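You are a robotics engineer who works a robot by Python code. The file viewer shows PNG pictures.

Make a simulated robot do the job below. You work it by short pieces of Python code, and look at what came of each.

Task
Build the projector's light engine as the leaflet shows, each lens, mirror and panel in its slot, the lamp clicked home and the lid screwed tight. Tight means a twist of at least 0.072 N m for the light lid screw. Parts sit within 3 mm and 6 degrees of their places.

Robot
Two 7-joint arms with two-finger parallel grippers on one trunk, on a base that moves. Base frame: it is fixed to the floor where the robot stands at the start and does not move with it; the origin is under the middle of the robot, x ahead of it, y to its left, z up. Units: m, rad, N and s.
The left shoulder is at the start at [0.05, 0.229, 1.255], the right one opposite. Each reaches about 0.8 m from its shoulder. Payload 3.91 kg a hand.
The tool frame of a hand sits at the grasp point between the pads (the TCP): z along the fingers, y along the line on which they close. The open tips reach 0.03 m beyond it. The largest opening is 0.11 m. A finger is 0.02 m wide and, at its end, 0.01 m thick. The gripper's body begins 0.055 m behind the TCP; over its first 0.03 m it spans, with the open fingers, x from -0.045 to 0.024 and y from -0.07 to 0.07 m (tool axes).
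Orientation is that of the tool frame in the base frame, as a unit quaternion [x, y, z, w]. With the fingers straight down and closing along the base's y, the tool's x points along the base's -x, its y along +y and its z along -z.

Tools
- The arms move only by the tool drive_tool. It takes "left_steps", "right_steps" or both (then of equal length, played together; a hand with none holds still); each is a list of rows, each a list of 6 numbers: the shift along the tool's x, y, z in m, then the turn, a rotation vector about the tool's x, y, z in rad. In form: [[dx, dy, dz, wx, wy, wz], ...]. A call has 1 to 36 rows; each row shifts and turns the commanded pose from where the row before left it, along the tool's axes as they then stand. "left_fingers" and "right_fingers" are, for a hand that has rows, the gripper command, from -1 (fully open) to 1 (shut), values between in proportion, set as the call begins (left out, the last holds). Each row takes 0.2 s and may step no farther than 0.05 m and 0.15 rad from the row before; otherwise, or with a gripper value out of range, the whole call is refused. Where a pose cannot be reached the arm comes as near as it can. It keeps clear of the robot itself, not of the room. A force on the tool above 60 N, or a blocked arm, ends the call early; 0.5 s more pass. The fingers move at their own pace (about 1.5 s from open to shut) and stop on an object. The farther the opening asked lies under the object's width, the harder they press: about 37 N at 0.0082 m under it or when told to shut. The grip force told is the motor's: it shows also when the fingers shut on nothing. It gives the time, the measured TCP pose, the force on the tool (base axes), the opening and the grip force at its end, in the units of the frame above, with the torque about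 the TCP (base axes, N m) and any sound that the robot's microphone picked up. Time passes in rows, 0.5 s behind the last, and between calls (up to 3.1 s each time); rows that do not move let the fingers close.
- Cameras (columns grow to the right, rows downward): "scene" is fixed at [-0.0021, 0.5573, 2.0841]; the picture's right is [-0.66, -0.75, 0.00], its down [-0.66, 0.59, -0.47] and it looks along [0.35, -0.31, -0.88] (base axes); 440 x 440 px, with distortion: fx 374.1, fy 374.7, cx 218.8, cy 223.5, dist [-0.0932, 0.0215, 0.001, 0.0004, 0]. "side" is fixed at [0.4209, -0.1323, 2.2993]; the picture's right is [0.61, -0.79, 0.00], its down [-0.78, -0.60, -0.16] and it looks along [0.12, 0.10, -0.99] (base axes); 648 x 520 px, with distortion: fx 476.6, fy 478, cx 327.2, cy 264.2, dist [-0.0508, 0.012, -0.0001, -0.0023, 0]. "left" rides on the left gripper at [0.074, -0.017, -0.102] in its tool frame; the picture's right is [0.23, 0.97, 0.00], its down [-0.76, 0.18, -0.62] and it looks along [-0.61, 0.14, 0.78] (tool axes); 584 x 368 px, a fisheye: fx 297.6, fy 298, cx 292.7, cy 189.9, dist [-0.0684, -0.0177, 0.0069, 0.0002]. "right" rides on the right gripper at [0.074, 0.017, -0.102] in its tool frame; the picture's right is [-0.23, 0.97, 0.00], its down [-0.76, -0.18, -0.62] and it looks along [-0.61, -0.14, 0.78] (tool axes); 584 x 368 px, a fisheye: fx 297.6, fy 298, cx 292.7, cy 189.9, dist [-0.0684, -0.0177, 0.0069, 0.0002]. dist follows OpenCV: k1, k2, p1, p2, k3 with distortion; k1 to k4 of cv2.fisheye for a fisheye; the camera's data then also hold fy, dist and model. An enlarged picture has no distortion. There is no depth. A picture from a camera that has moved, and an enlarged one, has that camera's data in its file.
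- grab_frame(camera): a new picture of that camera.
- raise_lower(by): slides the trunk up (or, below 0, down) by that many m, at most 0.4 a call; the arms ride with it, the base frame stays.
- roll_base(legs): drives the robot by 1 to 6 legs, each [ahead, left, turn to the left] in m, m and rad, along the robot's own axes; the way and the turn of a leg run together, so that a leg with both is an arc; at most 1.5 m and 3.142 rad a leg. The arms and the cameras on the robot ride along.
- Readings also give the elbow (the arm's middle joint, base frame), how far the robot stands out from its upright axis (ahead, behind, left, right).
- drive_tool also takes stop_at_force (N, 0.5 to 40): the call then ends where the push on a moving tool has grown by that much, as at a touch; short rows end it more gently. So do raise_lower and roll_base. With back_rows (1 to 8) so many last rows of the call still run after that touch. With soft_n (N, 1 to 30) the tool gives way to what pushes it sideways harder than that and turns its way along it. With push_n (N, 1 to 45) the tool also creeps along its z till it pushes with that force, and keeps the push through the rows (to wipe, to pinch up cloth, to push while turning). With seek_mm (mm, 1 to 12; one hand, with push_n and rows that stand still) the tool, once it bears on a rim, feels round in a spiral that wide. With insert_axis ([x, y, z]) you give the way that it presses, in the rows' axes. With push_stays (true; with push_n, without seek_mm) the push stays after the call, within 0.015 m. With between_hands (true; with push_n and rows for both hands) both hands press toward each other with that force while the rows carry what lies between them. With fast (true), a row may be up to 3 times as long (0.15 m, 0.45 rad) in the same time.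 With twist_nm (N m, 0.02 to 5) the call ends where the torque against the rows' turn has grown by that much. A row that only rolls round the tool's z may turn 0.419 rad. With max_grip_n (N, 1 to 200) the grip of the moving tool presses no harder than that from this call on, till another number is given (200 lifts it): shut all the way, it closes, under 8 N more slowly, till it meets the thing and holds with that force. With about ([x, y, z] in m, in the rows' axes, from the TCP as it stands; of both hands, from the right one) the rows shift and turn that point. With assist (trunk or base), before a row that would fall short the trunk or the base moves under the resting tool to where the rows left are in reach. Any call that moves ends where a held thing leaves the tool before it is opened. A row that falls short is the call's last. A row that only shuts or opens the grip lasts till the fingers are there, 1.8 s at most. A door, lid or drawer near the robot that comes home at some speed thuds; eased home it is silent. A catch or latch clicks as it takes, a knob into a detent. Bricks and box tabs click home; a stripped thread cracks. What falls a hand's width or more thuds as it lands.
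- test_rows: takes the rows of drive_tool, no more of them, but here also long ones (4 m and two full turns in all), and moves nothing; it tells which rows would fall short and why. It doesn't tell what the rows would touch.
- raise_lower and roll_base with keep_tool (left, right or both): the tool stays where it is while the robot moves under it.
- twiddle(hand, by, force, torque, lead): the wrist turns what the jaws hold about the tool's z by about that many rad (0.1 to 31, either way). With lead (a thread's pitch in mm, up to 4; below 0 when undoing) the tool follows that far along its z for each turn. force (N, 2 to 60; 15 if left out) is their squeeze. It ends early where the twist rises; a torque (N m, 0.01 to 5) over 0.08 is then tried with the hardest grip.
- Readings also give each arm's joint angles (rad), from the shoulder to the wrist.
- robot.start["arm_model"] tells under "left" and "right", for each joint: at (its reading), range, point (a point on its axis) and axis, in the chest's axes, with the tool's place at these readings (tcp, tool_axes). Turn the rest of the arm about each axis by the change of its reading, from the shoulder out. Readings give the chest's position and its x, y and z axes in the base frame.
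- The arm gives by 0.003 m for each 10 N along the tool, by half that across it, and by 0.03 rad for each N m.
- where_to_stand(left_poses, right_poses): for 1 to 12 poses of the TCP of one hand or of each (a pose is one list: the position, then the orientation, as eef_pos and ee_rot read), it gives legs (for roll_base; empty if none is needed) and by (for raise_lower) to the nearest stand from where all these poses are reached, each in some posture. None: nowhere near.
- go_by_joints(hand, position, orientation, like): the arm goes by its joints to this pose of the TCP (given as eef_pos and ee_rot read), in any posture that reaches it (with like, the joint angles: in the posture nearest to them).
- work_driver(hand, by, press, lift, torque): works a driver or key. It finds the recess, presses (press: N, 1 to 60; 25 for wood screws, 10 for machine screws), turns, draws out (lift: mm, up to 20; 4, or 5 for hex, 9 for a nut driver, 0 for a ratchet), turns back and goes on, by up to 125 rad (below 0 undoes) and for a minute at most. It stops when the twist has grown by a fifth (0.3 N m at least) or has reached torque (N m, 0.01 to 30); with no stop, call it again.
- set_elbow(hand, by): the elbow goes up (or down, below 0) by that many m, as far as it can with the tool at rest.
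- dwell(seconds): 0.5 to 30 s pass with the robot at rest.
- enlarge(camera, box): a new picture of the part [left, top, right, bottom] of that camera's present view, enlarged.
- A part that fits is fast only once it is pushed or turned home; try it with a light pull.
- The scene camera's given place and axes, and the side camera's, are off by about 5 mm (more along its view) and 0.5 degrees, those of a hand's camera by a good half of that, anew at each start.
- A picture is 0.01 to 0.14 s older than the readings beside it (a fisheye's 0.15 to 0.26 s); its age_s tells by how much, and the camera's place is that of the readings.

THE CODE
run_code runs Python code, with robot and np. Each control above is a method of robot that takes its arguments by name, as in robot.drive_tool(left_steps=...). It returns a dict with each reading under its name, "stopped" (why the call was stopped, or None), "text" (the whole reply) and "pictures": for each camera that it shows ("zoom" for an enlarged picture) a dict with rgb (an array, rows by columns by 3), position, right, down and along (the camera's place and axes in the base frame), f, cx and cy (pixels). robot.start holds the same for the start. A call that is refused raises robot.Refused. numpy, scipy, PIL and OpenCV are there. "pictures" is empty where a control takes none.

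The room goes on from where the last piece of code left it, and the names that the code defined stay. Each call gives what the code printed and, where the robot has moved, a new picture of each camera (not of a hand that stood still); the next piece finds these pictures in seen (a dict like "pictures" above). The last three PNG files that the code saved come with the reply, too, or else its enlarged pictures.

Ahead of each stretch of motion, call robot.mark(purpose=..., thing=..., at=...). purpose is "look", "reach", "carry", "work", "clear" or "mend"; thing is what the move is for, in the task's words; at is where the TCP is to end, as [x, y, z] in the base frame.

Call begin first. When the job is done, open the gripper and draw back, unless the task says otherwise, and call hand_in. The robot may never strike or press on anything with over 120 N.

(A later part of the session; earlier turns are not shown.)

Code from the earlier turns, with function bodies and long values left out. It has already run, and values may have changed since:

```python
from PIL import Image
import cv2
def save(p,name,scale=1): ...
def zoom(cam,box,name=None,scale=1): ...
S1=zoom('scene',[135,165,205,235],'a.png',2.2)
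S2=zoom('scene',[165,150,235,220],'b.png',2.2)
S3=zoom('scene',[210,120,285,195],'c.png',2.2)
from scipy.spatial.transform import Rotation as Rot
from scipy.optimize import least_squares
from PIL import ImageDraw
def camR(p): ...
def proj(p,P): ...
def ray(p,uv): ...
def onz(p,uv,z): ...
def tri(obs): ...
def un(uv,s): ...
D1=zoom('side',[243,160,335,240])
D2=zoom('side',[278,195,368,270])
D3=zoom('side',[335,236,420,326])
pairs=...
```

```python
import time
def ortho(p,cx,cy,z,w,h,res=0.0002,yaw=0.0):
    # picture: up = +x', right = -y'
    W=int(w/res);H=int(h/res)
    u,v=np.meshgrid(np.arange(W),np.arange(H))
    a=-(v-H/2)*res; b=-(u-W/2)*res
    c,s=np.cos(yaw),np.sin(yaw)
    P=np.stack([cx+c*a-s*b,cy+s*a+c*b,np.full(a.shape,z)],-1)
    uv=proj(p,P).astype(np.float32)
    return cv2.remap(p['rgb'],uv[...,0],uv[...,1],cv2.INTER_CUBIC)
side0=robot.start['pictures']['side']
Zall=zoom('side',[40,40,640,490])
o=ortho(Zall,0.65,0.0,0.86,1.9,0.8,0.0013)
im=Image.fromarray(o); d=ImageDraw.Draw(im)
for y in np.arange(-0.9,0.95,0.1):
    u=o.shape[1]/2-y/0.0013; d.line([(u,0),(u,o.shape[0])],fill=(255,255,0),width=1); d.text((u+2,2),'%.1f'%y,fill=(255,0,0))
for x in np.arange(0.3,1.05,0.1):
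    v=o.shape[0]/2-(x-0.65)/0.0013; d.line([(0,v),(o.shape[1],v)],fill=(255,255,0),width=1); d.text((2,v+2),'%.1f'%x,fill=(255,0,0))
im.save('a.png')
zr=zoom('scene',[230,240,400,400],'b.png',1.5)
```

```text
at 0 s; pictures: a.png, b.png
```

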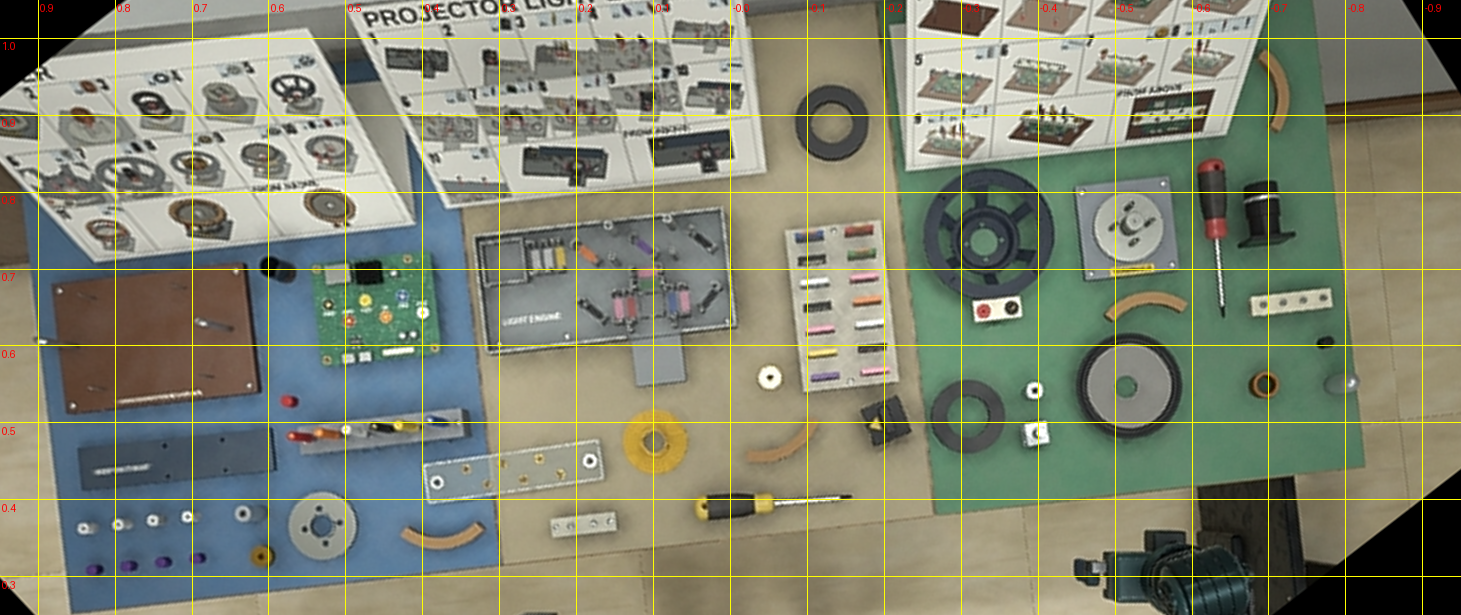

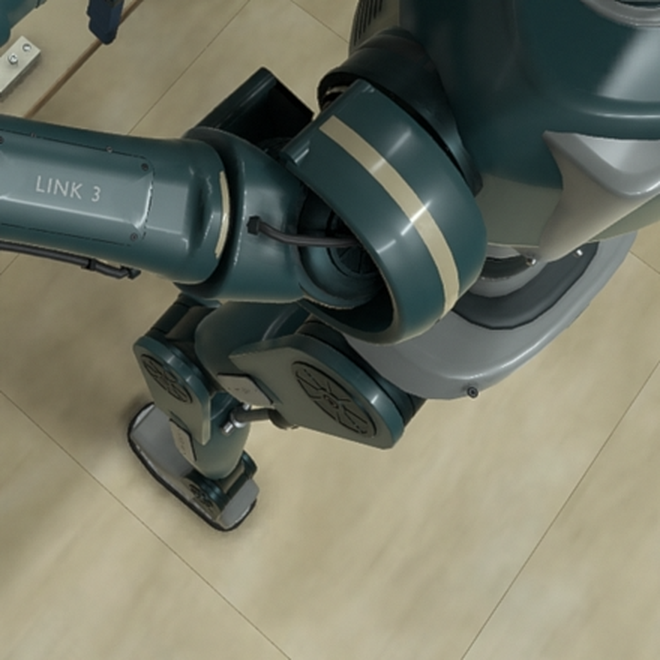

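```python
for k,v in robot.start.items():
    if k not in('pictures','arm_model','text'): print(k,repr(v))
L0=zoom('left',[90,70,350,240],'a.png',2)
R0=zoom('right',[320,40,584,230],'b.png',2)
R0b=zoom('right',[20,0,280,250],'c.png',1.5)
print({k:v for k,v in L0.items() if k!='rgb'}); print({k:v for k,v in R0.items() if k!='rgb'})
```

```text
stopped None
time 0.0
left_eef_pos [0.2525, 0.1404, 1.1868]
left_ee_rot [-0.001, 1.0, -0.001, 0.001]
left_force [1.0, 0.1, -0.4]
left_ft_torque [-0.01, 0.04, 0.0]
left_finger_gap 0.1101
left_finger_force 0.1
left_joint angles [2.19, 0.817, -1.642, 2.421, -1.005, 1.51, -1.566]
left_elbow [0.2383, 0.4406, 1.3852]
right_eef_pos [0.3266, -0.4605, 1.1423]
right_ee_rot [0.0, 1.0, 0.0, 0.0]
right_force [0.2, 0.1, -0.5]
right_ft_torque [-0.02, -0.01, -0.01]
right_finger_gap 0.1102
right_finger_force 0.1
right_joint angles [0.559, 1.78, -0.435, 1.979, 1.785, -1.621, 0.314]
right_elbow [0.0363, -0.5336, 1.3092]
trunk travel left (down, up) [-0.475, 0.028]
robot x, y, heading [0.0015, 0.0024, 0.001]
stands out [0.371, 0.295, 0.502, 0.597]
chest position [-0.0005, -0.0004, 1.2543]
chest axes [[1.0, 0.0, 0.0], [0.0, 1.0, 0.0], [0.0, 0.0, 1.0]]
{'position': array([0.1786, 0.1239, 1.2919]), 'right': array([-0.2293,  0.9734, -0.0019]), 'down': array([0.7614, 0.1804, 0.6226]), 'along': array([ 0.6064,  0.1413, -0.7826]), 'f': 501.9, 'cx': 478.4, 'cy': 379.2, 'age_s': 0.213}
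{'position': array([ 0.2522, -0.4427,  1.2453]), 'right': array([0.2268, 0.9739, 0.0007]), 'down': array([ 0.762 , -0.178 ,  0.6227]), 'along': array([ 0.6066, -0.1407, -0.7824]), 'f': 242.7, 'cx': 63.4, 'cy': 520.3, 'age_s': 0.199}
at 0 s; pictures: a.png, b.png, c.png
```

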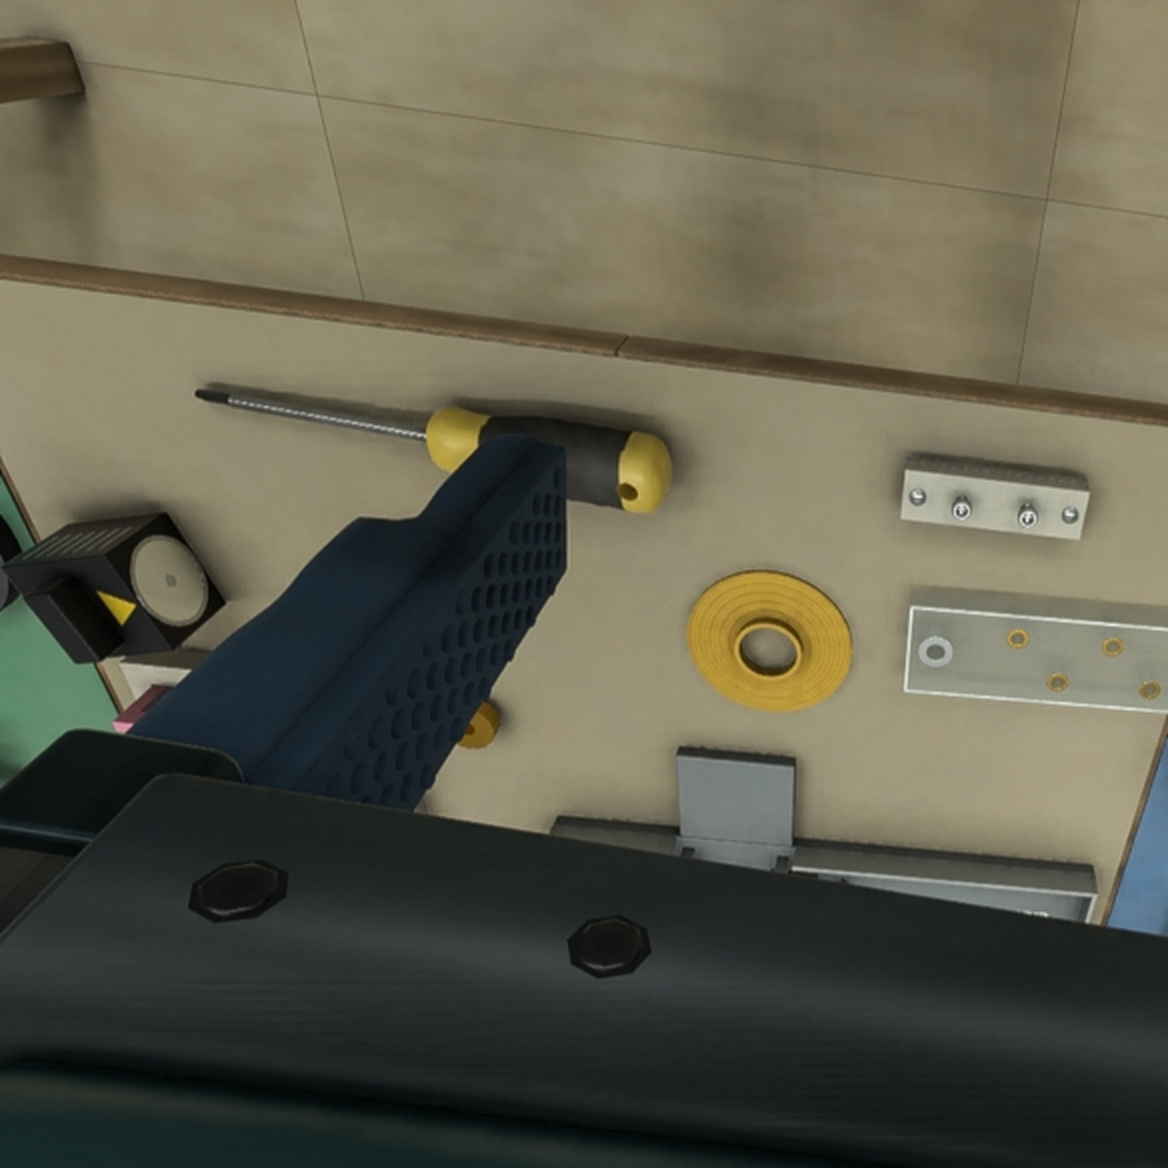

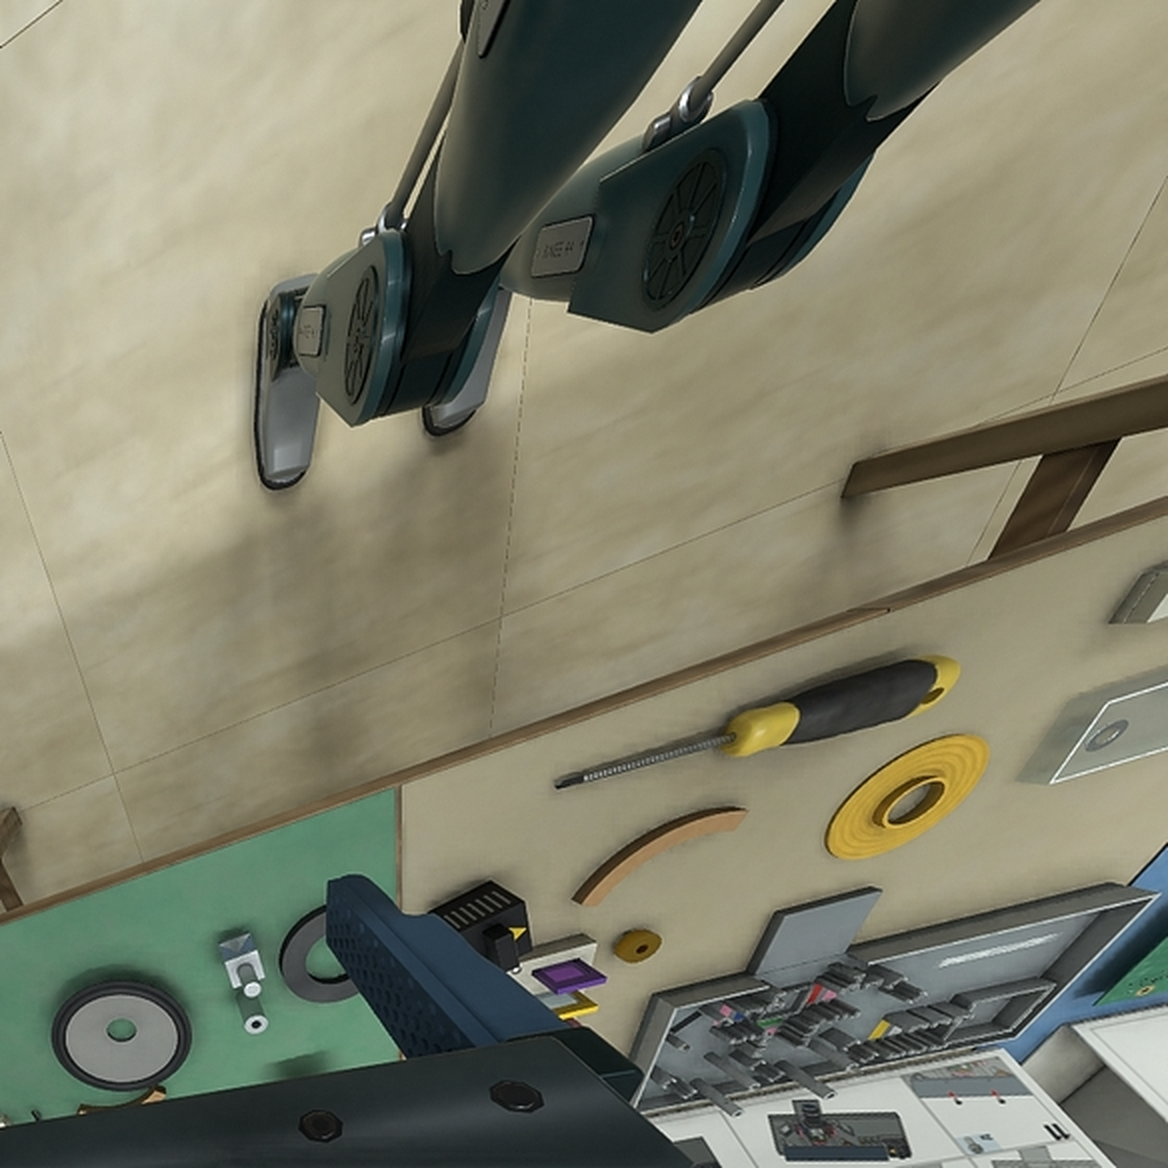

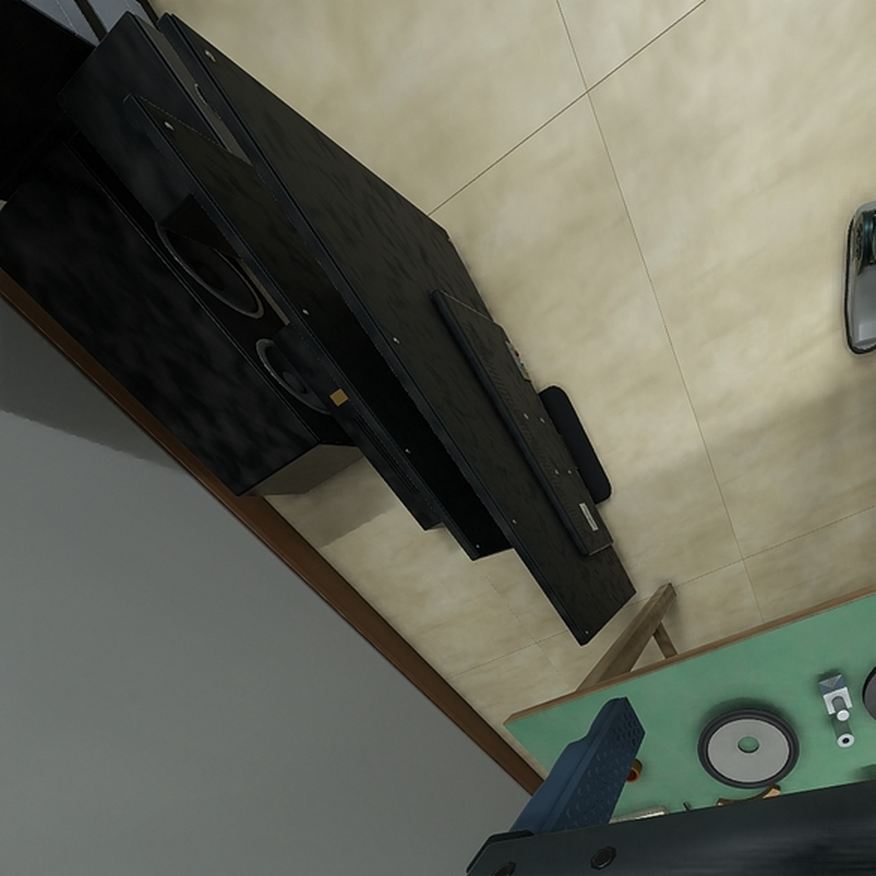

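```python
# mosaic of 6x side tiles for any plane
def tiles(cam,box,step=(96,76),size=(108,86)):
    out=[]
    for x in range(box[0],box[2],step[0]):
        for y in range(box[1],box[3],step[1]):
            W,H={'side':(648,520),'scene':(440,440)}.get(cam,(584,368))
            x0=min(x,W-size[0]); y0=min(y,H-size[1])
            out.append(zoom(cam,[x0,y0,x0+size[0],y0+size[1]]))
    return out
def render(ts,P):
    out=np.zeros(P.shape[:2]+(3,),np.uint8); best=np.full(P.shape[:2],-1e9)
    for p in ts:
        uv=proj(p,P).astype(np.float32); H,W=p['rgb'].shape[:2]
        m=np.minimum(np.minimum(uv[...,0],W-1-uv[...,0]),np.minimum(uv[...,1],H-1-uv[...,1]))
        m=np.where(((P-p['position'])@p['along'])>0,m,-1)
        sc=np.where(m>1,np.minimum(m,25)*p['f']/25+m*0.01,-1e9)
        k=sc>best
        if k.any():
            im=cv2.remap(p['rgb'],uv[...,0],uv[...,1],cv2.INTER_CUBIC); out[k]=im[k]; best[k]=sc[k]
    return out
SIDE=tiles('side',[48,60,620,430])
SCENE=tiles('scene',[10,50,350,380],step=(64,64),size=(73,73))
print(len(SIDE),len(SCENE),SIDE[0]['f'],SCENE[0]['f'])
ZA=zoom('side',[265,60,435,220]); ZB=zoom('scene',[70,75,210,215])
cs=[((130,35),(33,217)),((565,279),(309,22)),((435,511),(407,231)),((71,298),(173,430))]
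LC=np.array([tri([(ZA,a),(ZB,b)])[0] for a,b in cs]); print(LC)
def leaf(u0,u1,v0,v1,W,ts):
    q=[onz(ZA,a,LC[i][2]) for i,(a,b) in enumerate(cs)]
    w=np.linalg.norm(q[1]-q[0]); h=np.linalg.norm(q[3]-q[0])
    H=int(W*(v1-v0)*h/((u1-u0)*w))
    u,v=np.meshgrid(np.linspace(u0,u1,W),np.linspace(v0,v1,H))
    return render(ts,q[0]+u[...,None]*(q[1]-q[0])+v[...,None]*(q[3]-q[0]))
save(leaf(0,0.62,0.1,0.68,1500,SIDE),'a.png'); save(leaf(0.38,1,0.1,0.68,1500,SIDE),'b.png'); save(leaf(0,1,0.62,1,1600,SIDE),'c.png')
```

```text
30 36 2748.5 2034.0
[[ 0.915   0.373   1.1337]
 [ 0.9634 -0.035   1.1273]
 [ 0.8203 -0.051   0.8571]
 [ 0.7774  0.3675  0.848 ]]
at 0 s; pictures: a.png, b.png, c.png
```

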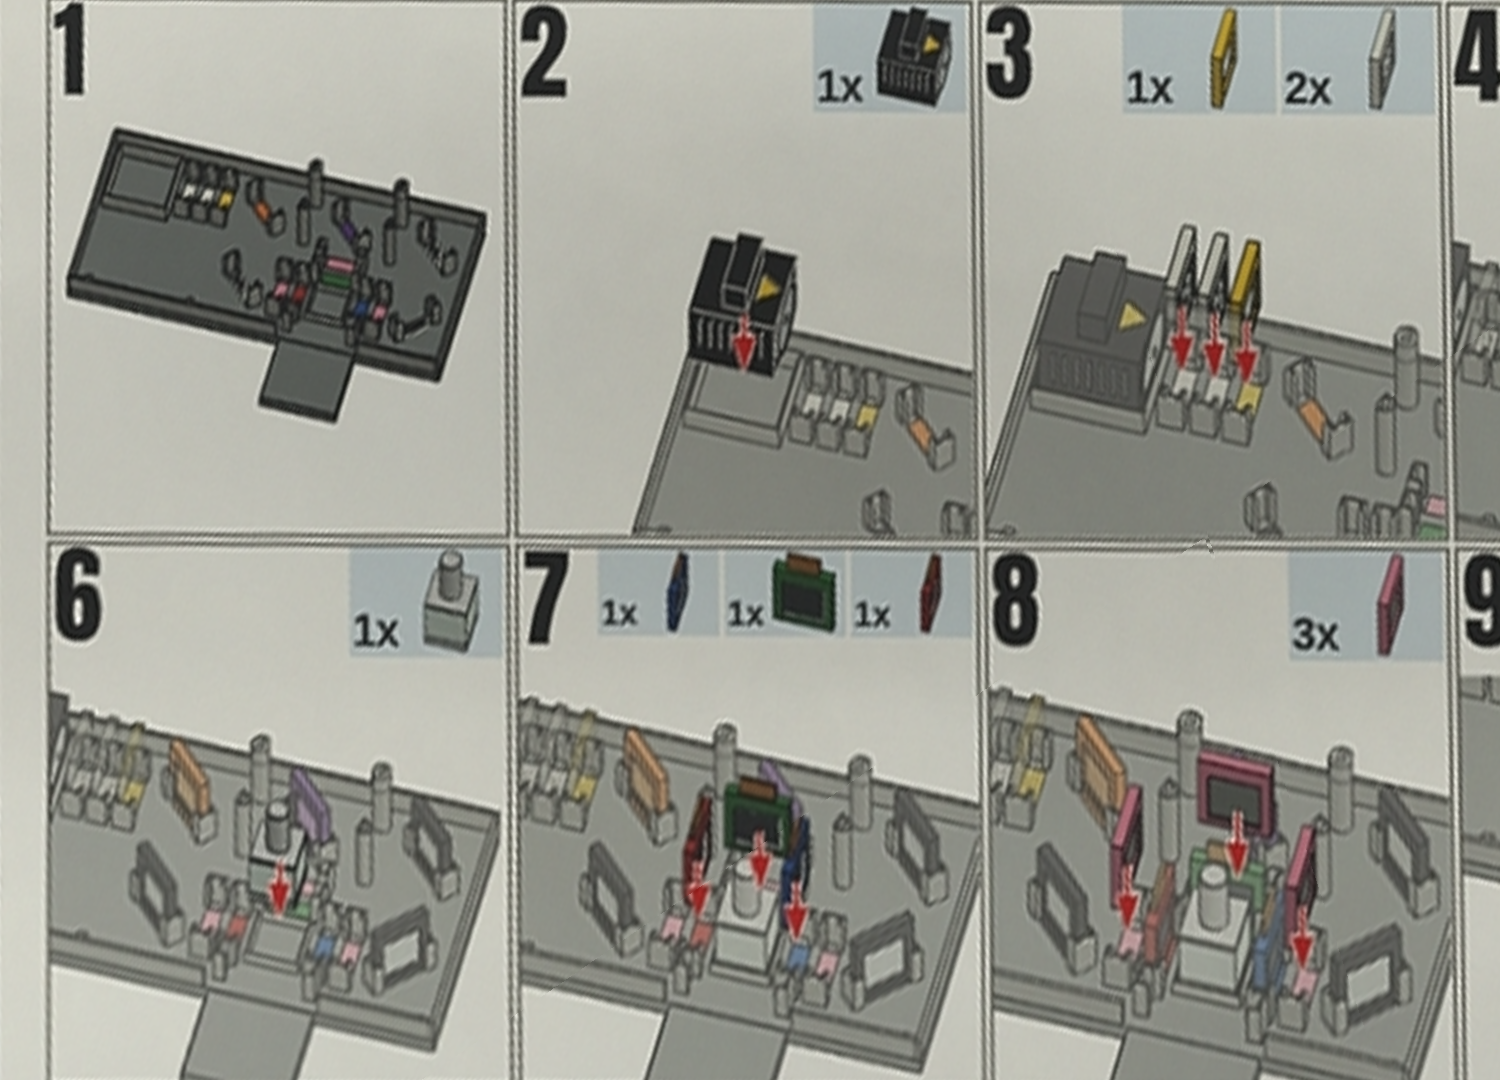

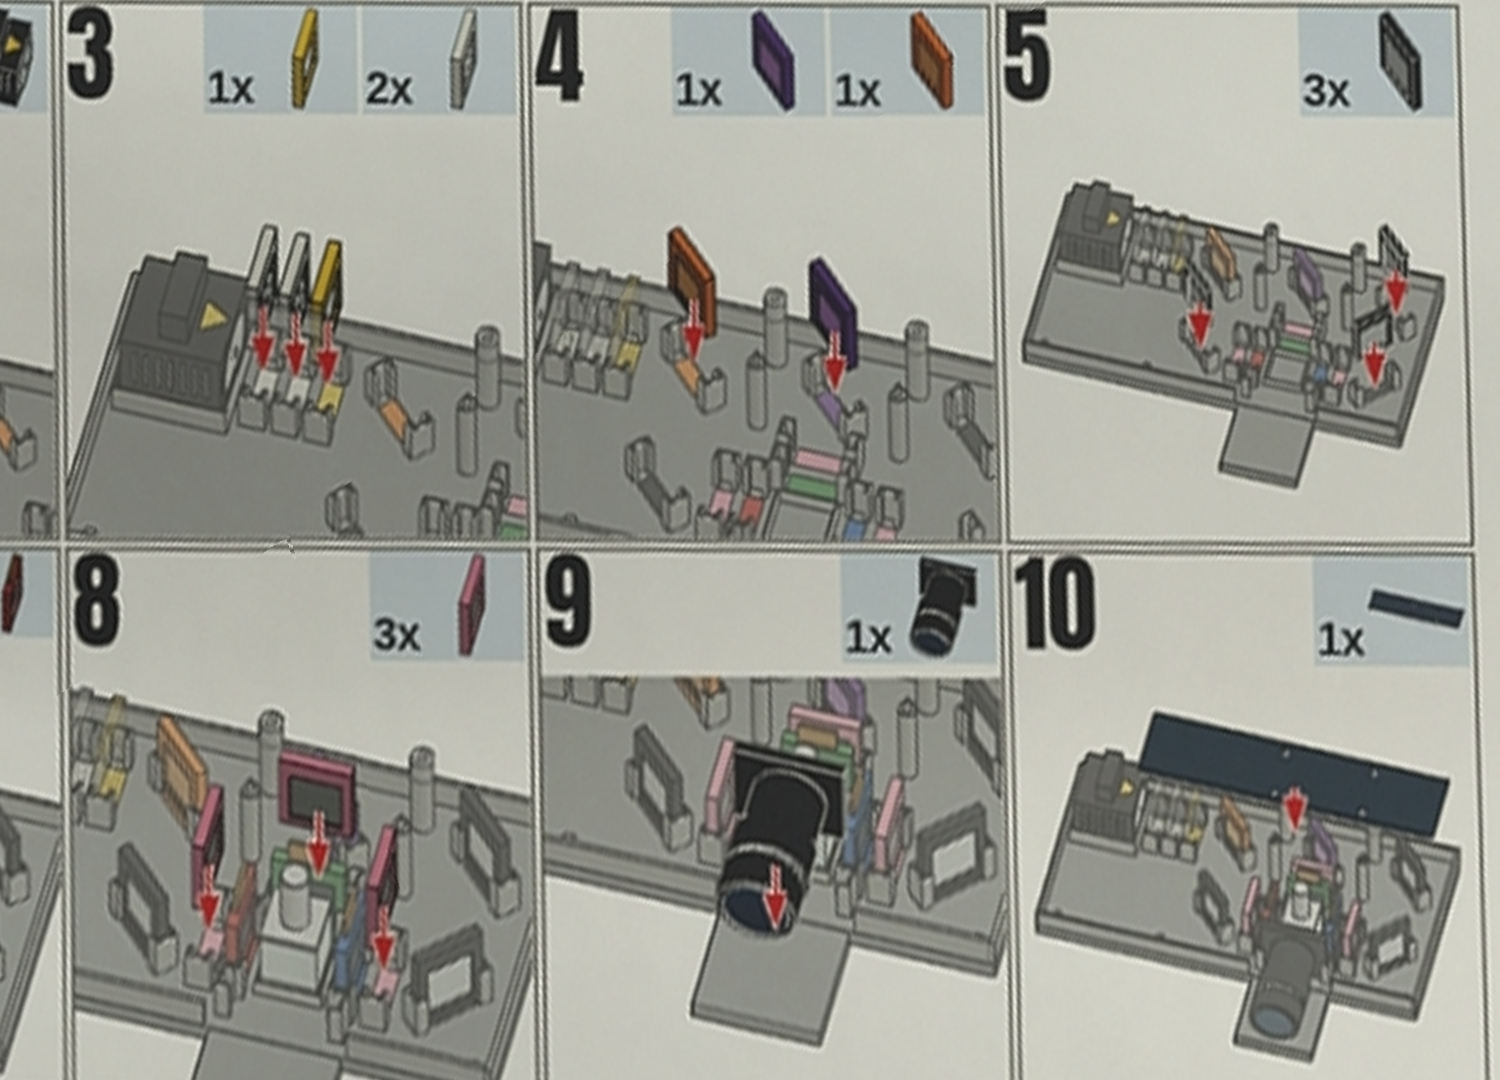

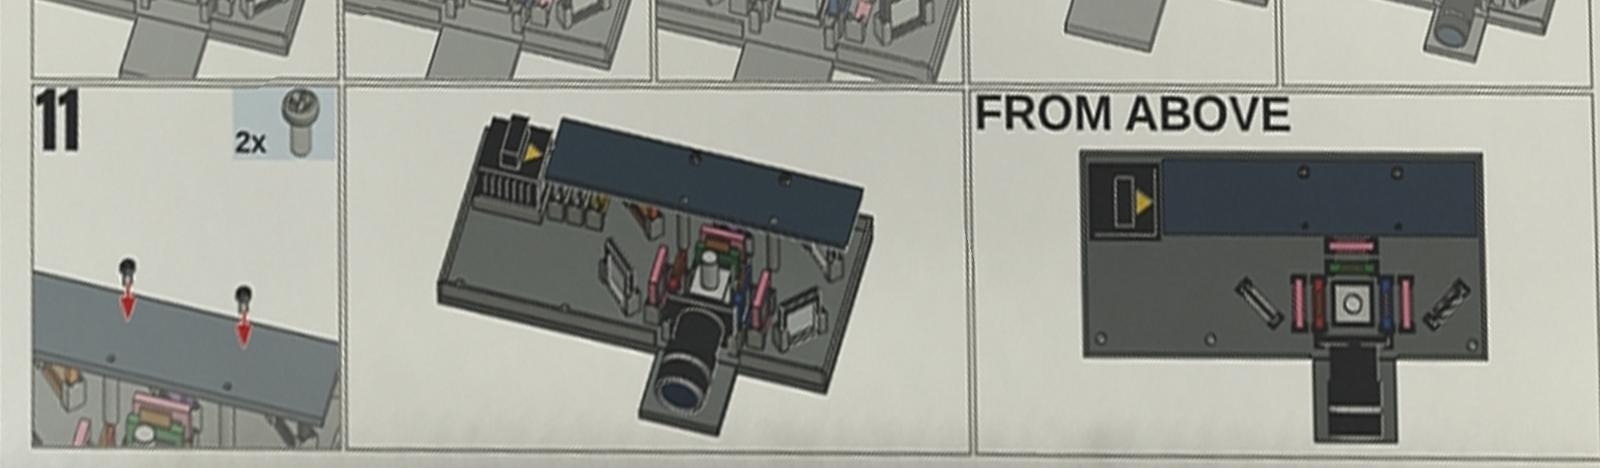

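```python
E1=zoom('side',[205,255,345,360]); E2=zoom('side',[335,300,445,400])
for p in [D1,D2,D3,E1,E2,ZA,Zall]+SIDE: p['cam']='side'
for p in [S1,S2,S3,ZB]+SCENE: p['cam']='scene'
L0['cam']='left'; R0['cam']='right'
OBS={}
for k,(a,b) in pairs.items():
    if k in('orange','purple'): continue
    OBS[k]=[(a[0],un(a[1],1.6)),(b[0],un(b[1],2.2))]
def add(k,p,uv,s): OBS.setdefault(k,[]).append((p,un(uv,s)))
for k,a,b in [('hs1',(277,310),(917,496)),('hs2',(133,222),(1070,515)),('ph1',(232,283),(961,511)),('ph2',(170,245),(1027,518)),('wring',(347,120),(935,651)),('tip',(932,720),(196,394)),('tab2',(741,105),(679,755))]:
    add(k,E1,a,1.6); add(k,L0,b,2)
add('tab',L0,(794,765),2); add('tab',R0,(881,889),2); add('tab2',R0,(779,910),2); add('tip',R0,(556,785),2); add('tab2',S2,(812,701),2.2)
add('brass',E1,(956,259),1.6); add('brass',R0,(641,948),2); add('brass',S3,(436,816),2.2)
add('pknob',E2,(714,645),1.6); add('pknob',R0,(252,989),2); add('wsp',E2,(784,508),1.6); add('wsp',R0,(256,1024),2)
add('wring',R0,(1106,735),2)
CAL={c:np.zeros(6) for c in('side','scene','left','right')}
def fix(p,c=None):
    c=CAL[p['cam']] if c is None else c
    R=camR(p); q=dict(p); q['position']=p['position']+R@c[:3]
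    R2=R@Rot.from_rotvec(c[3:]).as_matrix(); q['right'],q['down'],q['along']=R2.T
    return q
def BA0():
    keys=list(OBS); X0=np.array([tri(OBS[k])[0] for k in keys]); cams=list(CAL)
    def res(x):
        r=[]; C={c:x[6*i:6*i+6] for i,c in enumerate(cams)}; X=x[24:].reshape(-1,3)
        for k,P in zip(keys,X):
            for p,uv in OBS[k]: r+=list((proj(fix(p,C[p['cam']]),P)-uv)/0.7)
        for c in cams:
            s=1 if c in('side','scene') else 0.55
            r+=list(C[c][:3]/(0.004*s))+list(C[c][3:]/(0.006*s))
        return np.array(r)
    s=least_squares(res,np.r_[np.zeros(24),X0.ravel()],x_scale=0.001,loss='soft_l1')
    for i,c in enumerate(cams): CAL[c]=s.x[6*i:6*i+6]; print(c,CAL[c])
    PT={k:P for k,P in zip(keys,s.x[24:].reshape(-1,3))}
    for k in keys: print(k,PT[k],[np.round(proj(fix(p),PT[k])-uv,1).tolist() for p,uv in OBS[k]])
    return PT
PT=BA0()
```

```text
side [ 0.0002  0.002   0.0025 -0.0057 -0.0019  0.0033]
scene [-0.0009  0.0017  0.0003 -0.0023 -0.0024 -0.0033]
left [ 0.0014  0.0004 -0.0014  0.0003  0.0008 -0.0004]
right [-0.001   0.0011  0.001  -0.0017 -0.0017  0.0013]
scrL [0.5944 0.294  0.8625] [[0.0, -0.1], [0.1, 0.0]]
scrM [0.6039 0.2069 0.8626] [[0.0, -0.0], [0.1, 0.0]]
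boss1 [0.7364 0.1436 0.909 ] [[0.0, -0.1], [0.1, 0.0]]
boss2 [0.7451 0.0693 0.9087] [[-0.0, 0.1], [-0.1, -0.0]]
pin1 [0.6968 0.139  0.9157] [[-0.0, 0.1], [-0.2, -0.1]]
pin2 [0.7052 0.0651 0.9161] [[-0.0, 0.4], [-0.6, -0.2]]
tab [0.539  0.1168 0.8598] [[-0.5, 0.2], [-0.1, -0.3], [0.0, 0.4], [-0.9, -0.0]]
rackscr [ 0.5435 -0.1603  0.8711] [[0.0, -0.1], [0.1, 0.0]]
rackc [ 0.53   -0.1003  0.8708] [[-0.0, 0.1], [-0.2, -0.0]]
rackc2 [ 0.7378 -0.0772  0.8688] [[-0.0, 0.2], [-0.3, -0.1]]
purp top [ 0.5488 -0.1097  0.901 ] [[0.0, -0.6], [1.1, 0.2]]
yel [ 0.5788 -0.107   0.9002] [[0.0, -0.5], [0.7, 0.1]]
wallc [0.7312 0.3227 0.8756] [[0.0, -0.4], [0.6, 0.2]]
hs1 [0.3641 0.1501 0.8694] [[0.0, 0.0], [0.0, 0.0]]
hs2 [0.3563 0.219  0.8712] [[0.1, 0.1], [0.1, 0.0]]
ph1 [0.3619 0.1695 0.8796] [[-0.1, -0.1], [-0.2, -0.1]]
ph2 [0.3586 0.1991 0.8794] [[0.1, 0.1], [0.1, 0.1]]
wring [0.4424 0.1765 0.8682] [[0.6, 0.1], [0.8, 0.1], [0.1, -0.1]]
tip [ 0.3958 -0.1612  0.8574] [[-0.3, -0.0], [-0.1, 0.2], [-0.4, -0.1]]
tab2 [0.5463 0.0534 0.8577] [[0.2, 0.6], [-0.4, -1.1], [0.6, 1.6], [-1.3, 0.0]]
brass [ 0.5492 -0.0562  0.8664] [[0.1, 0.0], [0.1, -0.1], [-0.0, 0.0]]
pknob [ 0.4753 -0.3957  0.923 ] [[0.1, 0.0], [0.1, -0.1]]
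wsp [ 0.5288 -0.3919  0.9004] [[-0.0, -0.0], [-0.1, 0.1]]
at 0 s; pictures: 096_zoom.png, 097_zoom.png
```

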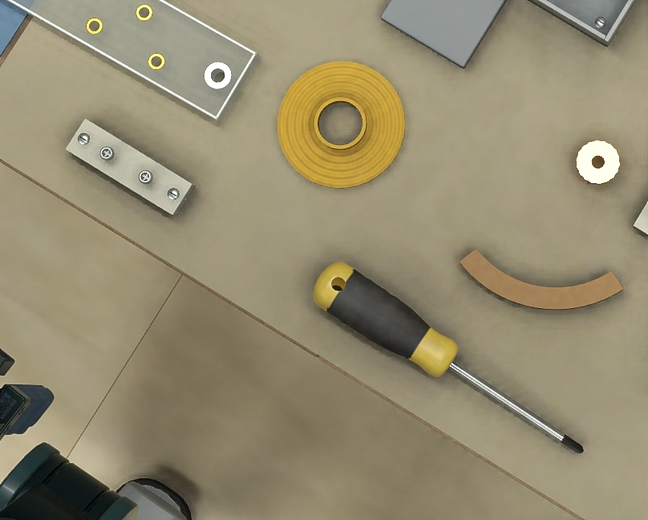

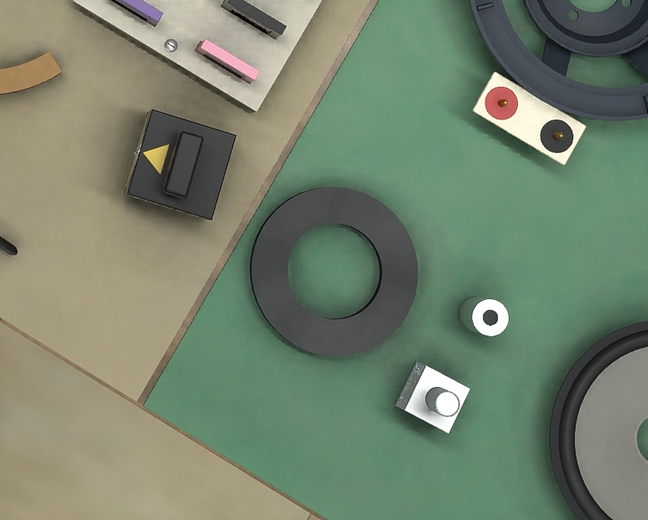

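```python
YAW=np.radians(6.45)
def Rz(a): return Rot.from_rotvec([0,0,a]).as_matrix()
def topview(ts,c,w,h,res,yaw=None,grid=0.01,name=None,marks=None,org=None,dofix=True):
    yaw=YAW if yaw is None else yaw
    W=int(w/res);H=int(h/res)
    u,v=np.meshgrid(np.arange(W),np.arange(H))
    Q=np.stack([-(v-H/2)*res,-(u-W/2)*res,0*u],-1)
    c=np.array(c,float); P=c+Q@Rz(yaw).T
    im=Image.fromarray(render([fix(t) if dofix else t for t in ts],P)); d=ImageDraw.Draw(im)
    o=np.zeros(3) if org is None else (c-np.array([org[0],org[1],c[2]]))@Rz(yaw)
    if grid:
        for a in np.arange(np.ceil((o[0]-h/2)/grid),(o[0]+h/2)/grid):
            vv=H/2-(a*grid-o[0])/res; d.text((2,vv-5),'%d'%round(a*grid*1000),fill=(255,255,0))
            for b in np.arange(np.ceil((o[1]-w/2)/grid),(o[1]+w/2)/grid):
                uu=W/2-(b*grid-o[1])/res; d.line([(uu-2,vv),(uu+2,vv)],fill=(0,255,255)); d.line([(uu,vv-2),(uu,vv+2)],fill=(0,255,255))
        for b in np.arange(np.ceil((o[1]-w/2)/grid),(o[1]+w/2)/grid):
            d.text((W/2-(b*grid-o[1])/res-8,2),'%d'%round(b*grid*1000),fill=(255,255,0))
    for m in marks or []:
        q=(np.array(m)-c)@Rz(yaw); pts=[(W/2-x[1]/res,H/2-x[0]/res) for x in q]; d.line(pts,fill=(255,0,255),width=1)
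    if name: im.save(name)
    return im
O=onz(fix(D2),un((412,409),1.6),0.866); print(O)
def Hp(a,b,z,O_=None): 
    o=O if O_ is None else O_
    return np.array([o[0],o[1],0])+Rz(YAW)@np.array([a,b,z])
topview(SIDE,Hp(0.035,0,0.860),0.22,0.16,0.00015,name='a.png',org=O)
topview(SIDE,Hp(0.035,0,0.878),0.22,0.16,0.00015,name='b.png',org=O)
topview(SIDE,Hp(0.07,0.14,0.878),0.18,0.10,0.00015,name='c.png',org=O);
```

```text
[0.6436 0.0959 0.866 ]
at 0 s; pictures: a.png, b.png, c.png
```

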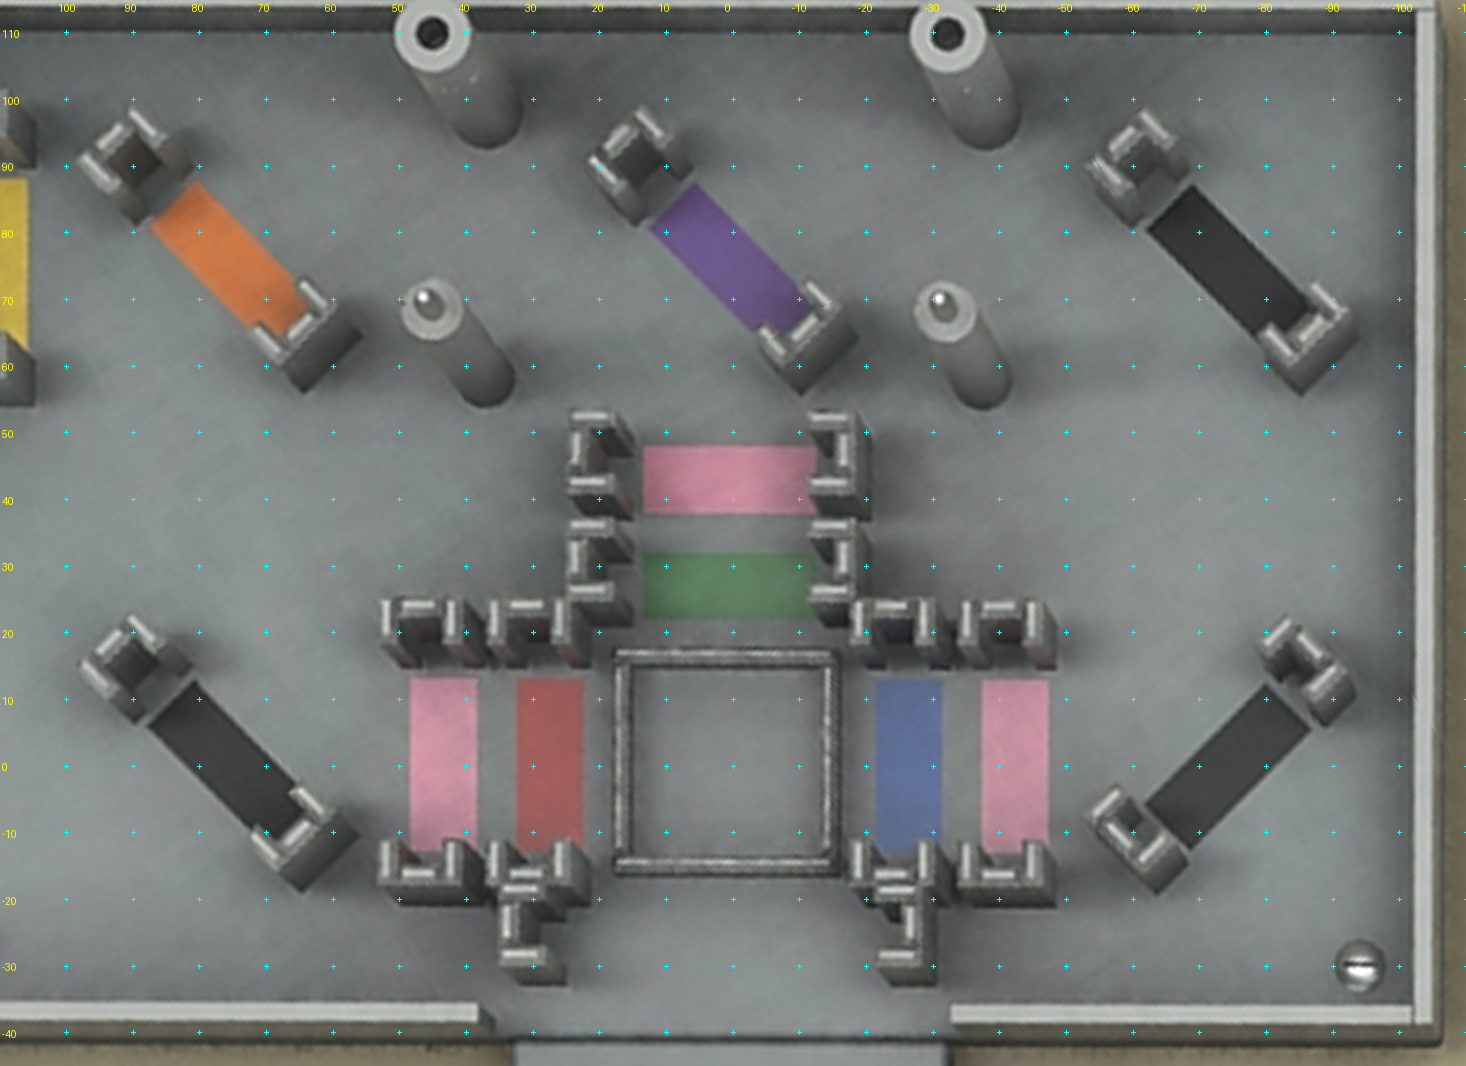

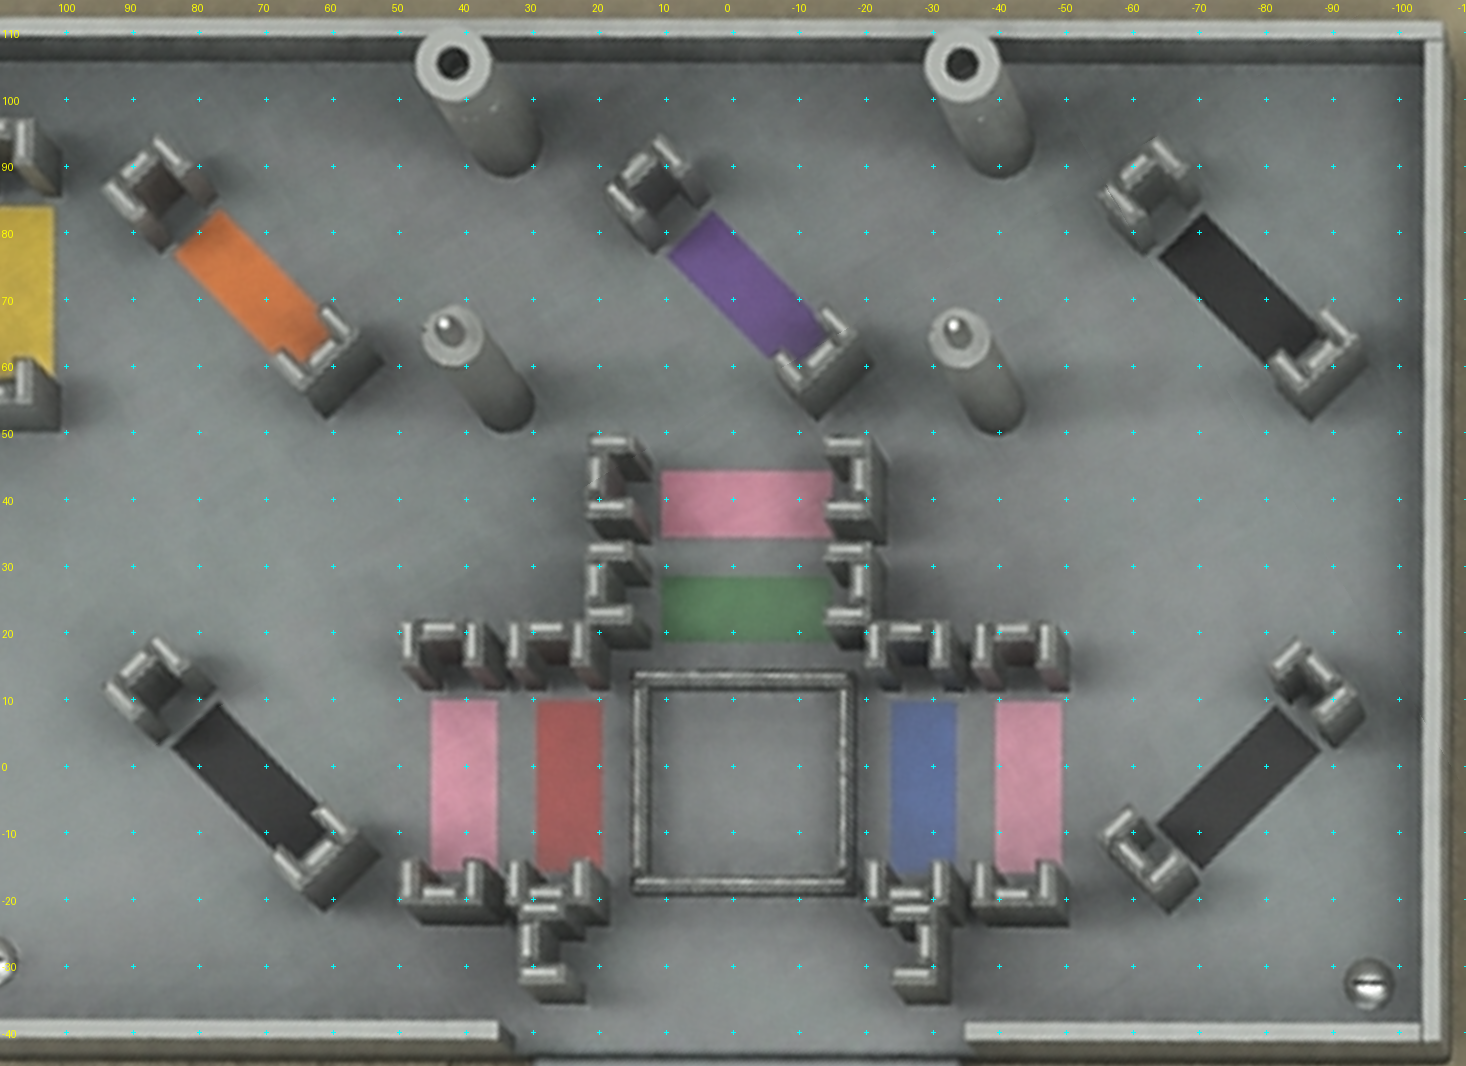

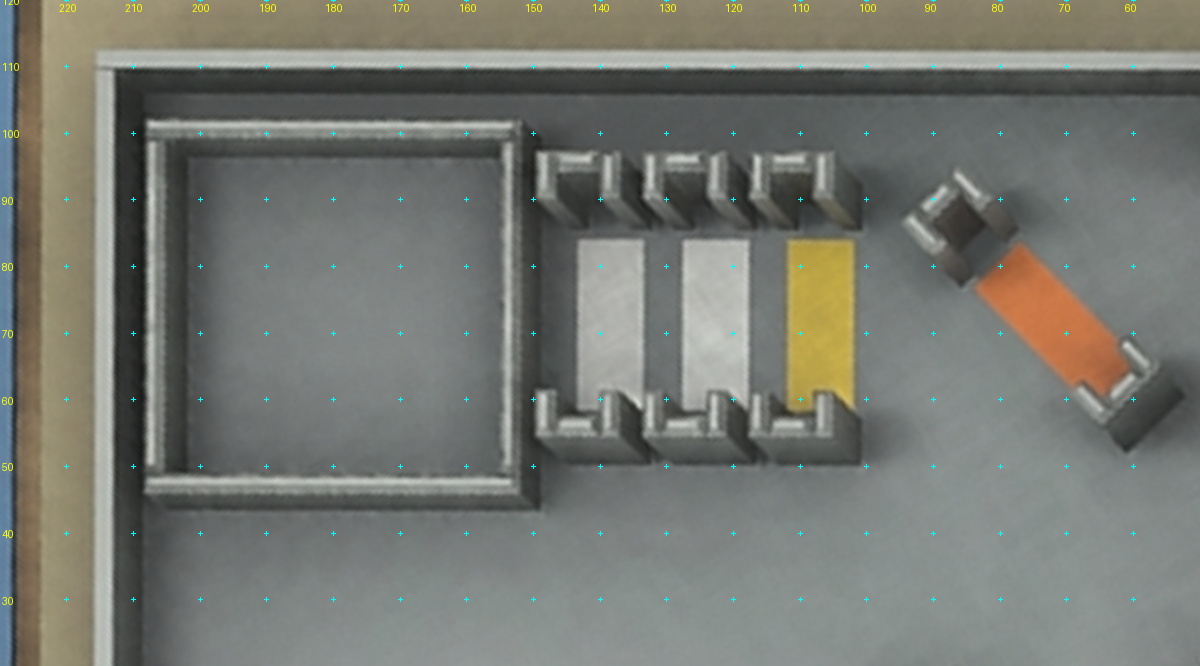

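```python
topview(SIDE,Hp(-0.03,-0.245,0.900),0.14,0.22,0.0002,name='a.png',org=O)
im1=topview(SIDE,[0.49,-0.205,0.905],0.08,0.08,0.00012,org=O)
im2=topview(SIDE,[0.475,-0.396,0.895],0.06,0.08,0.00012,org=O)
im=Image.new('RGB',(im1.width+im2.width,im1.height)); im.paste(im1,(0,0)); im.paste(im2,(im1.width,0)); im.save('b.png')
a=zoom('scene',[275,50,335,110]); b=zoom('scene',[265,120,335,190])
save(np.hstack([a['rgb'],b['rgb']]),'c.png',1.8)
```

```text
at 0 s; pictures: a.png, b.png, c.png
```

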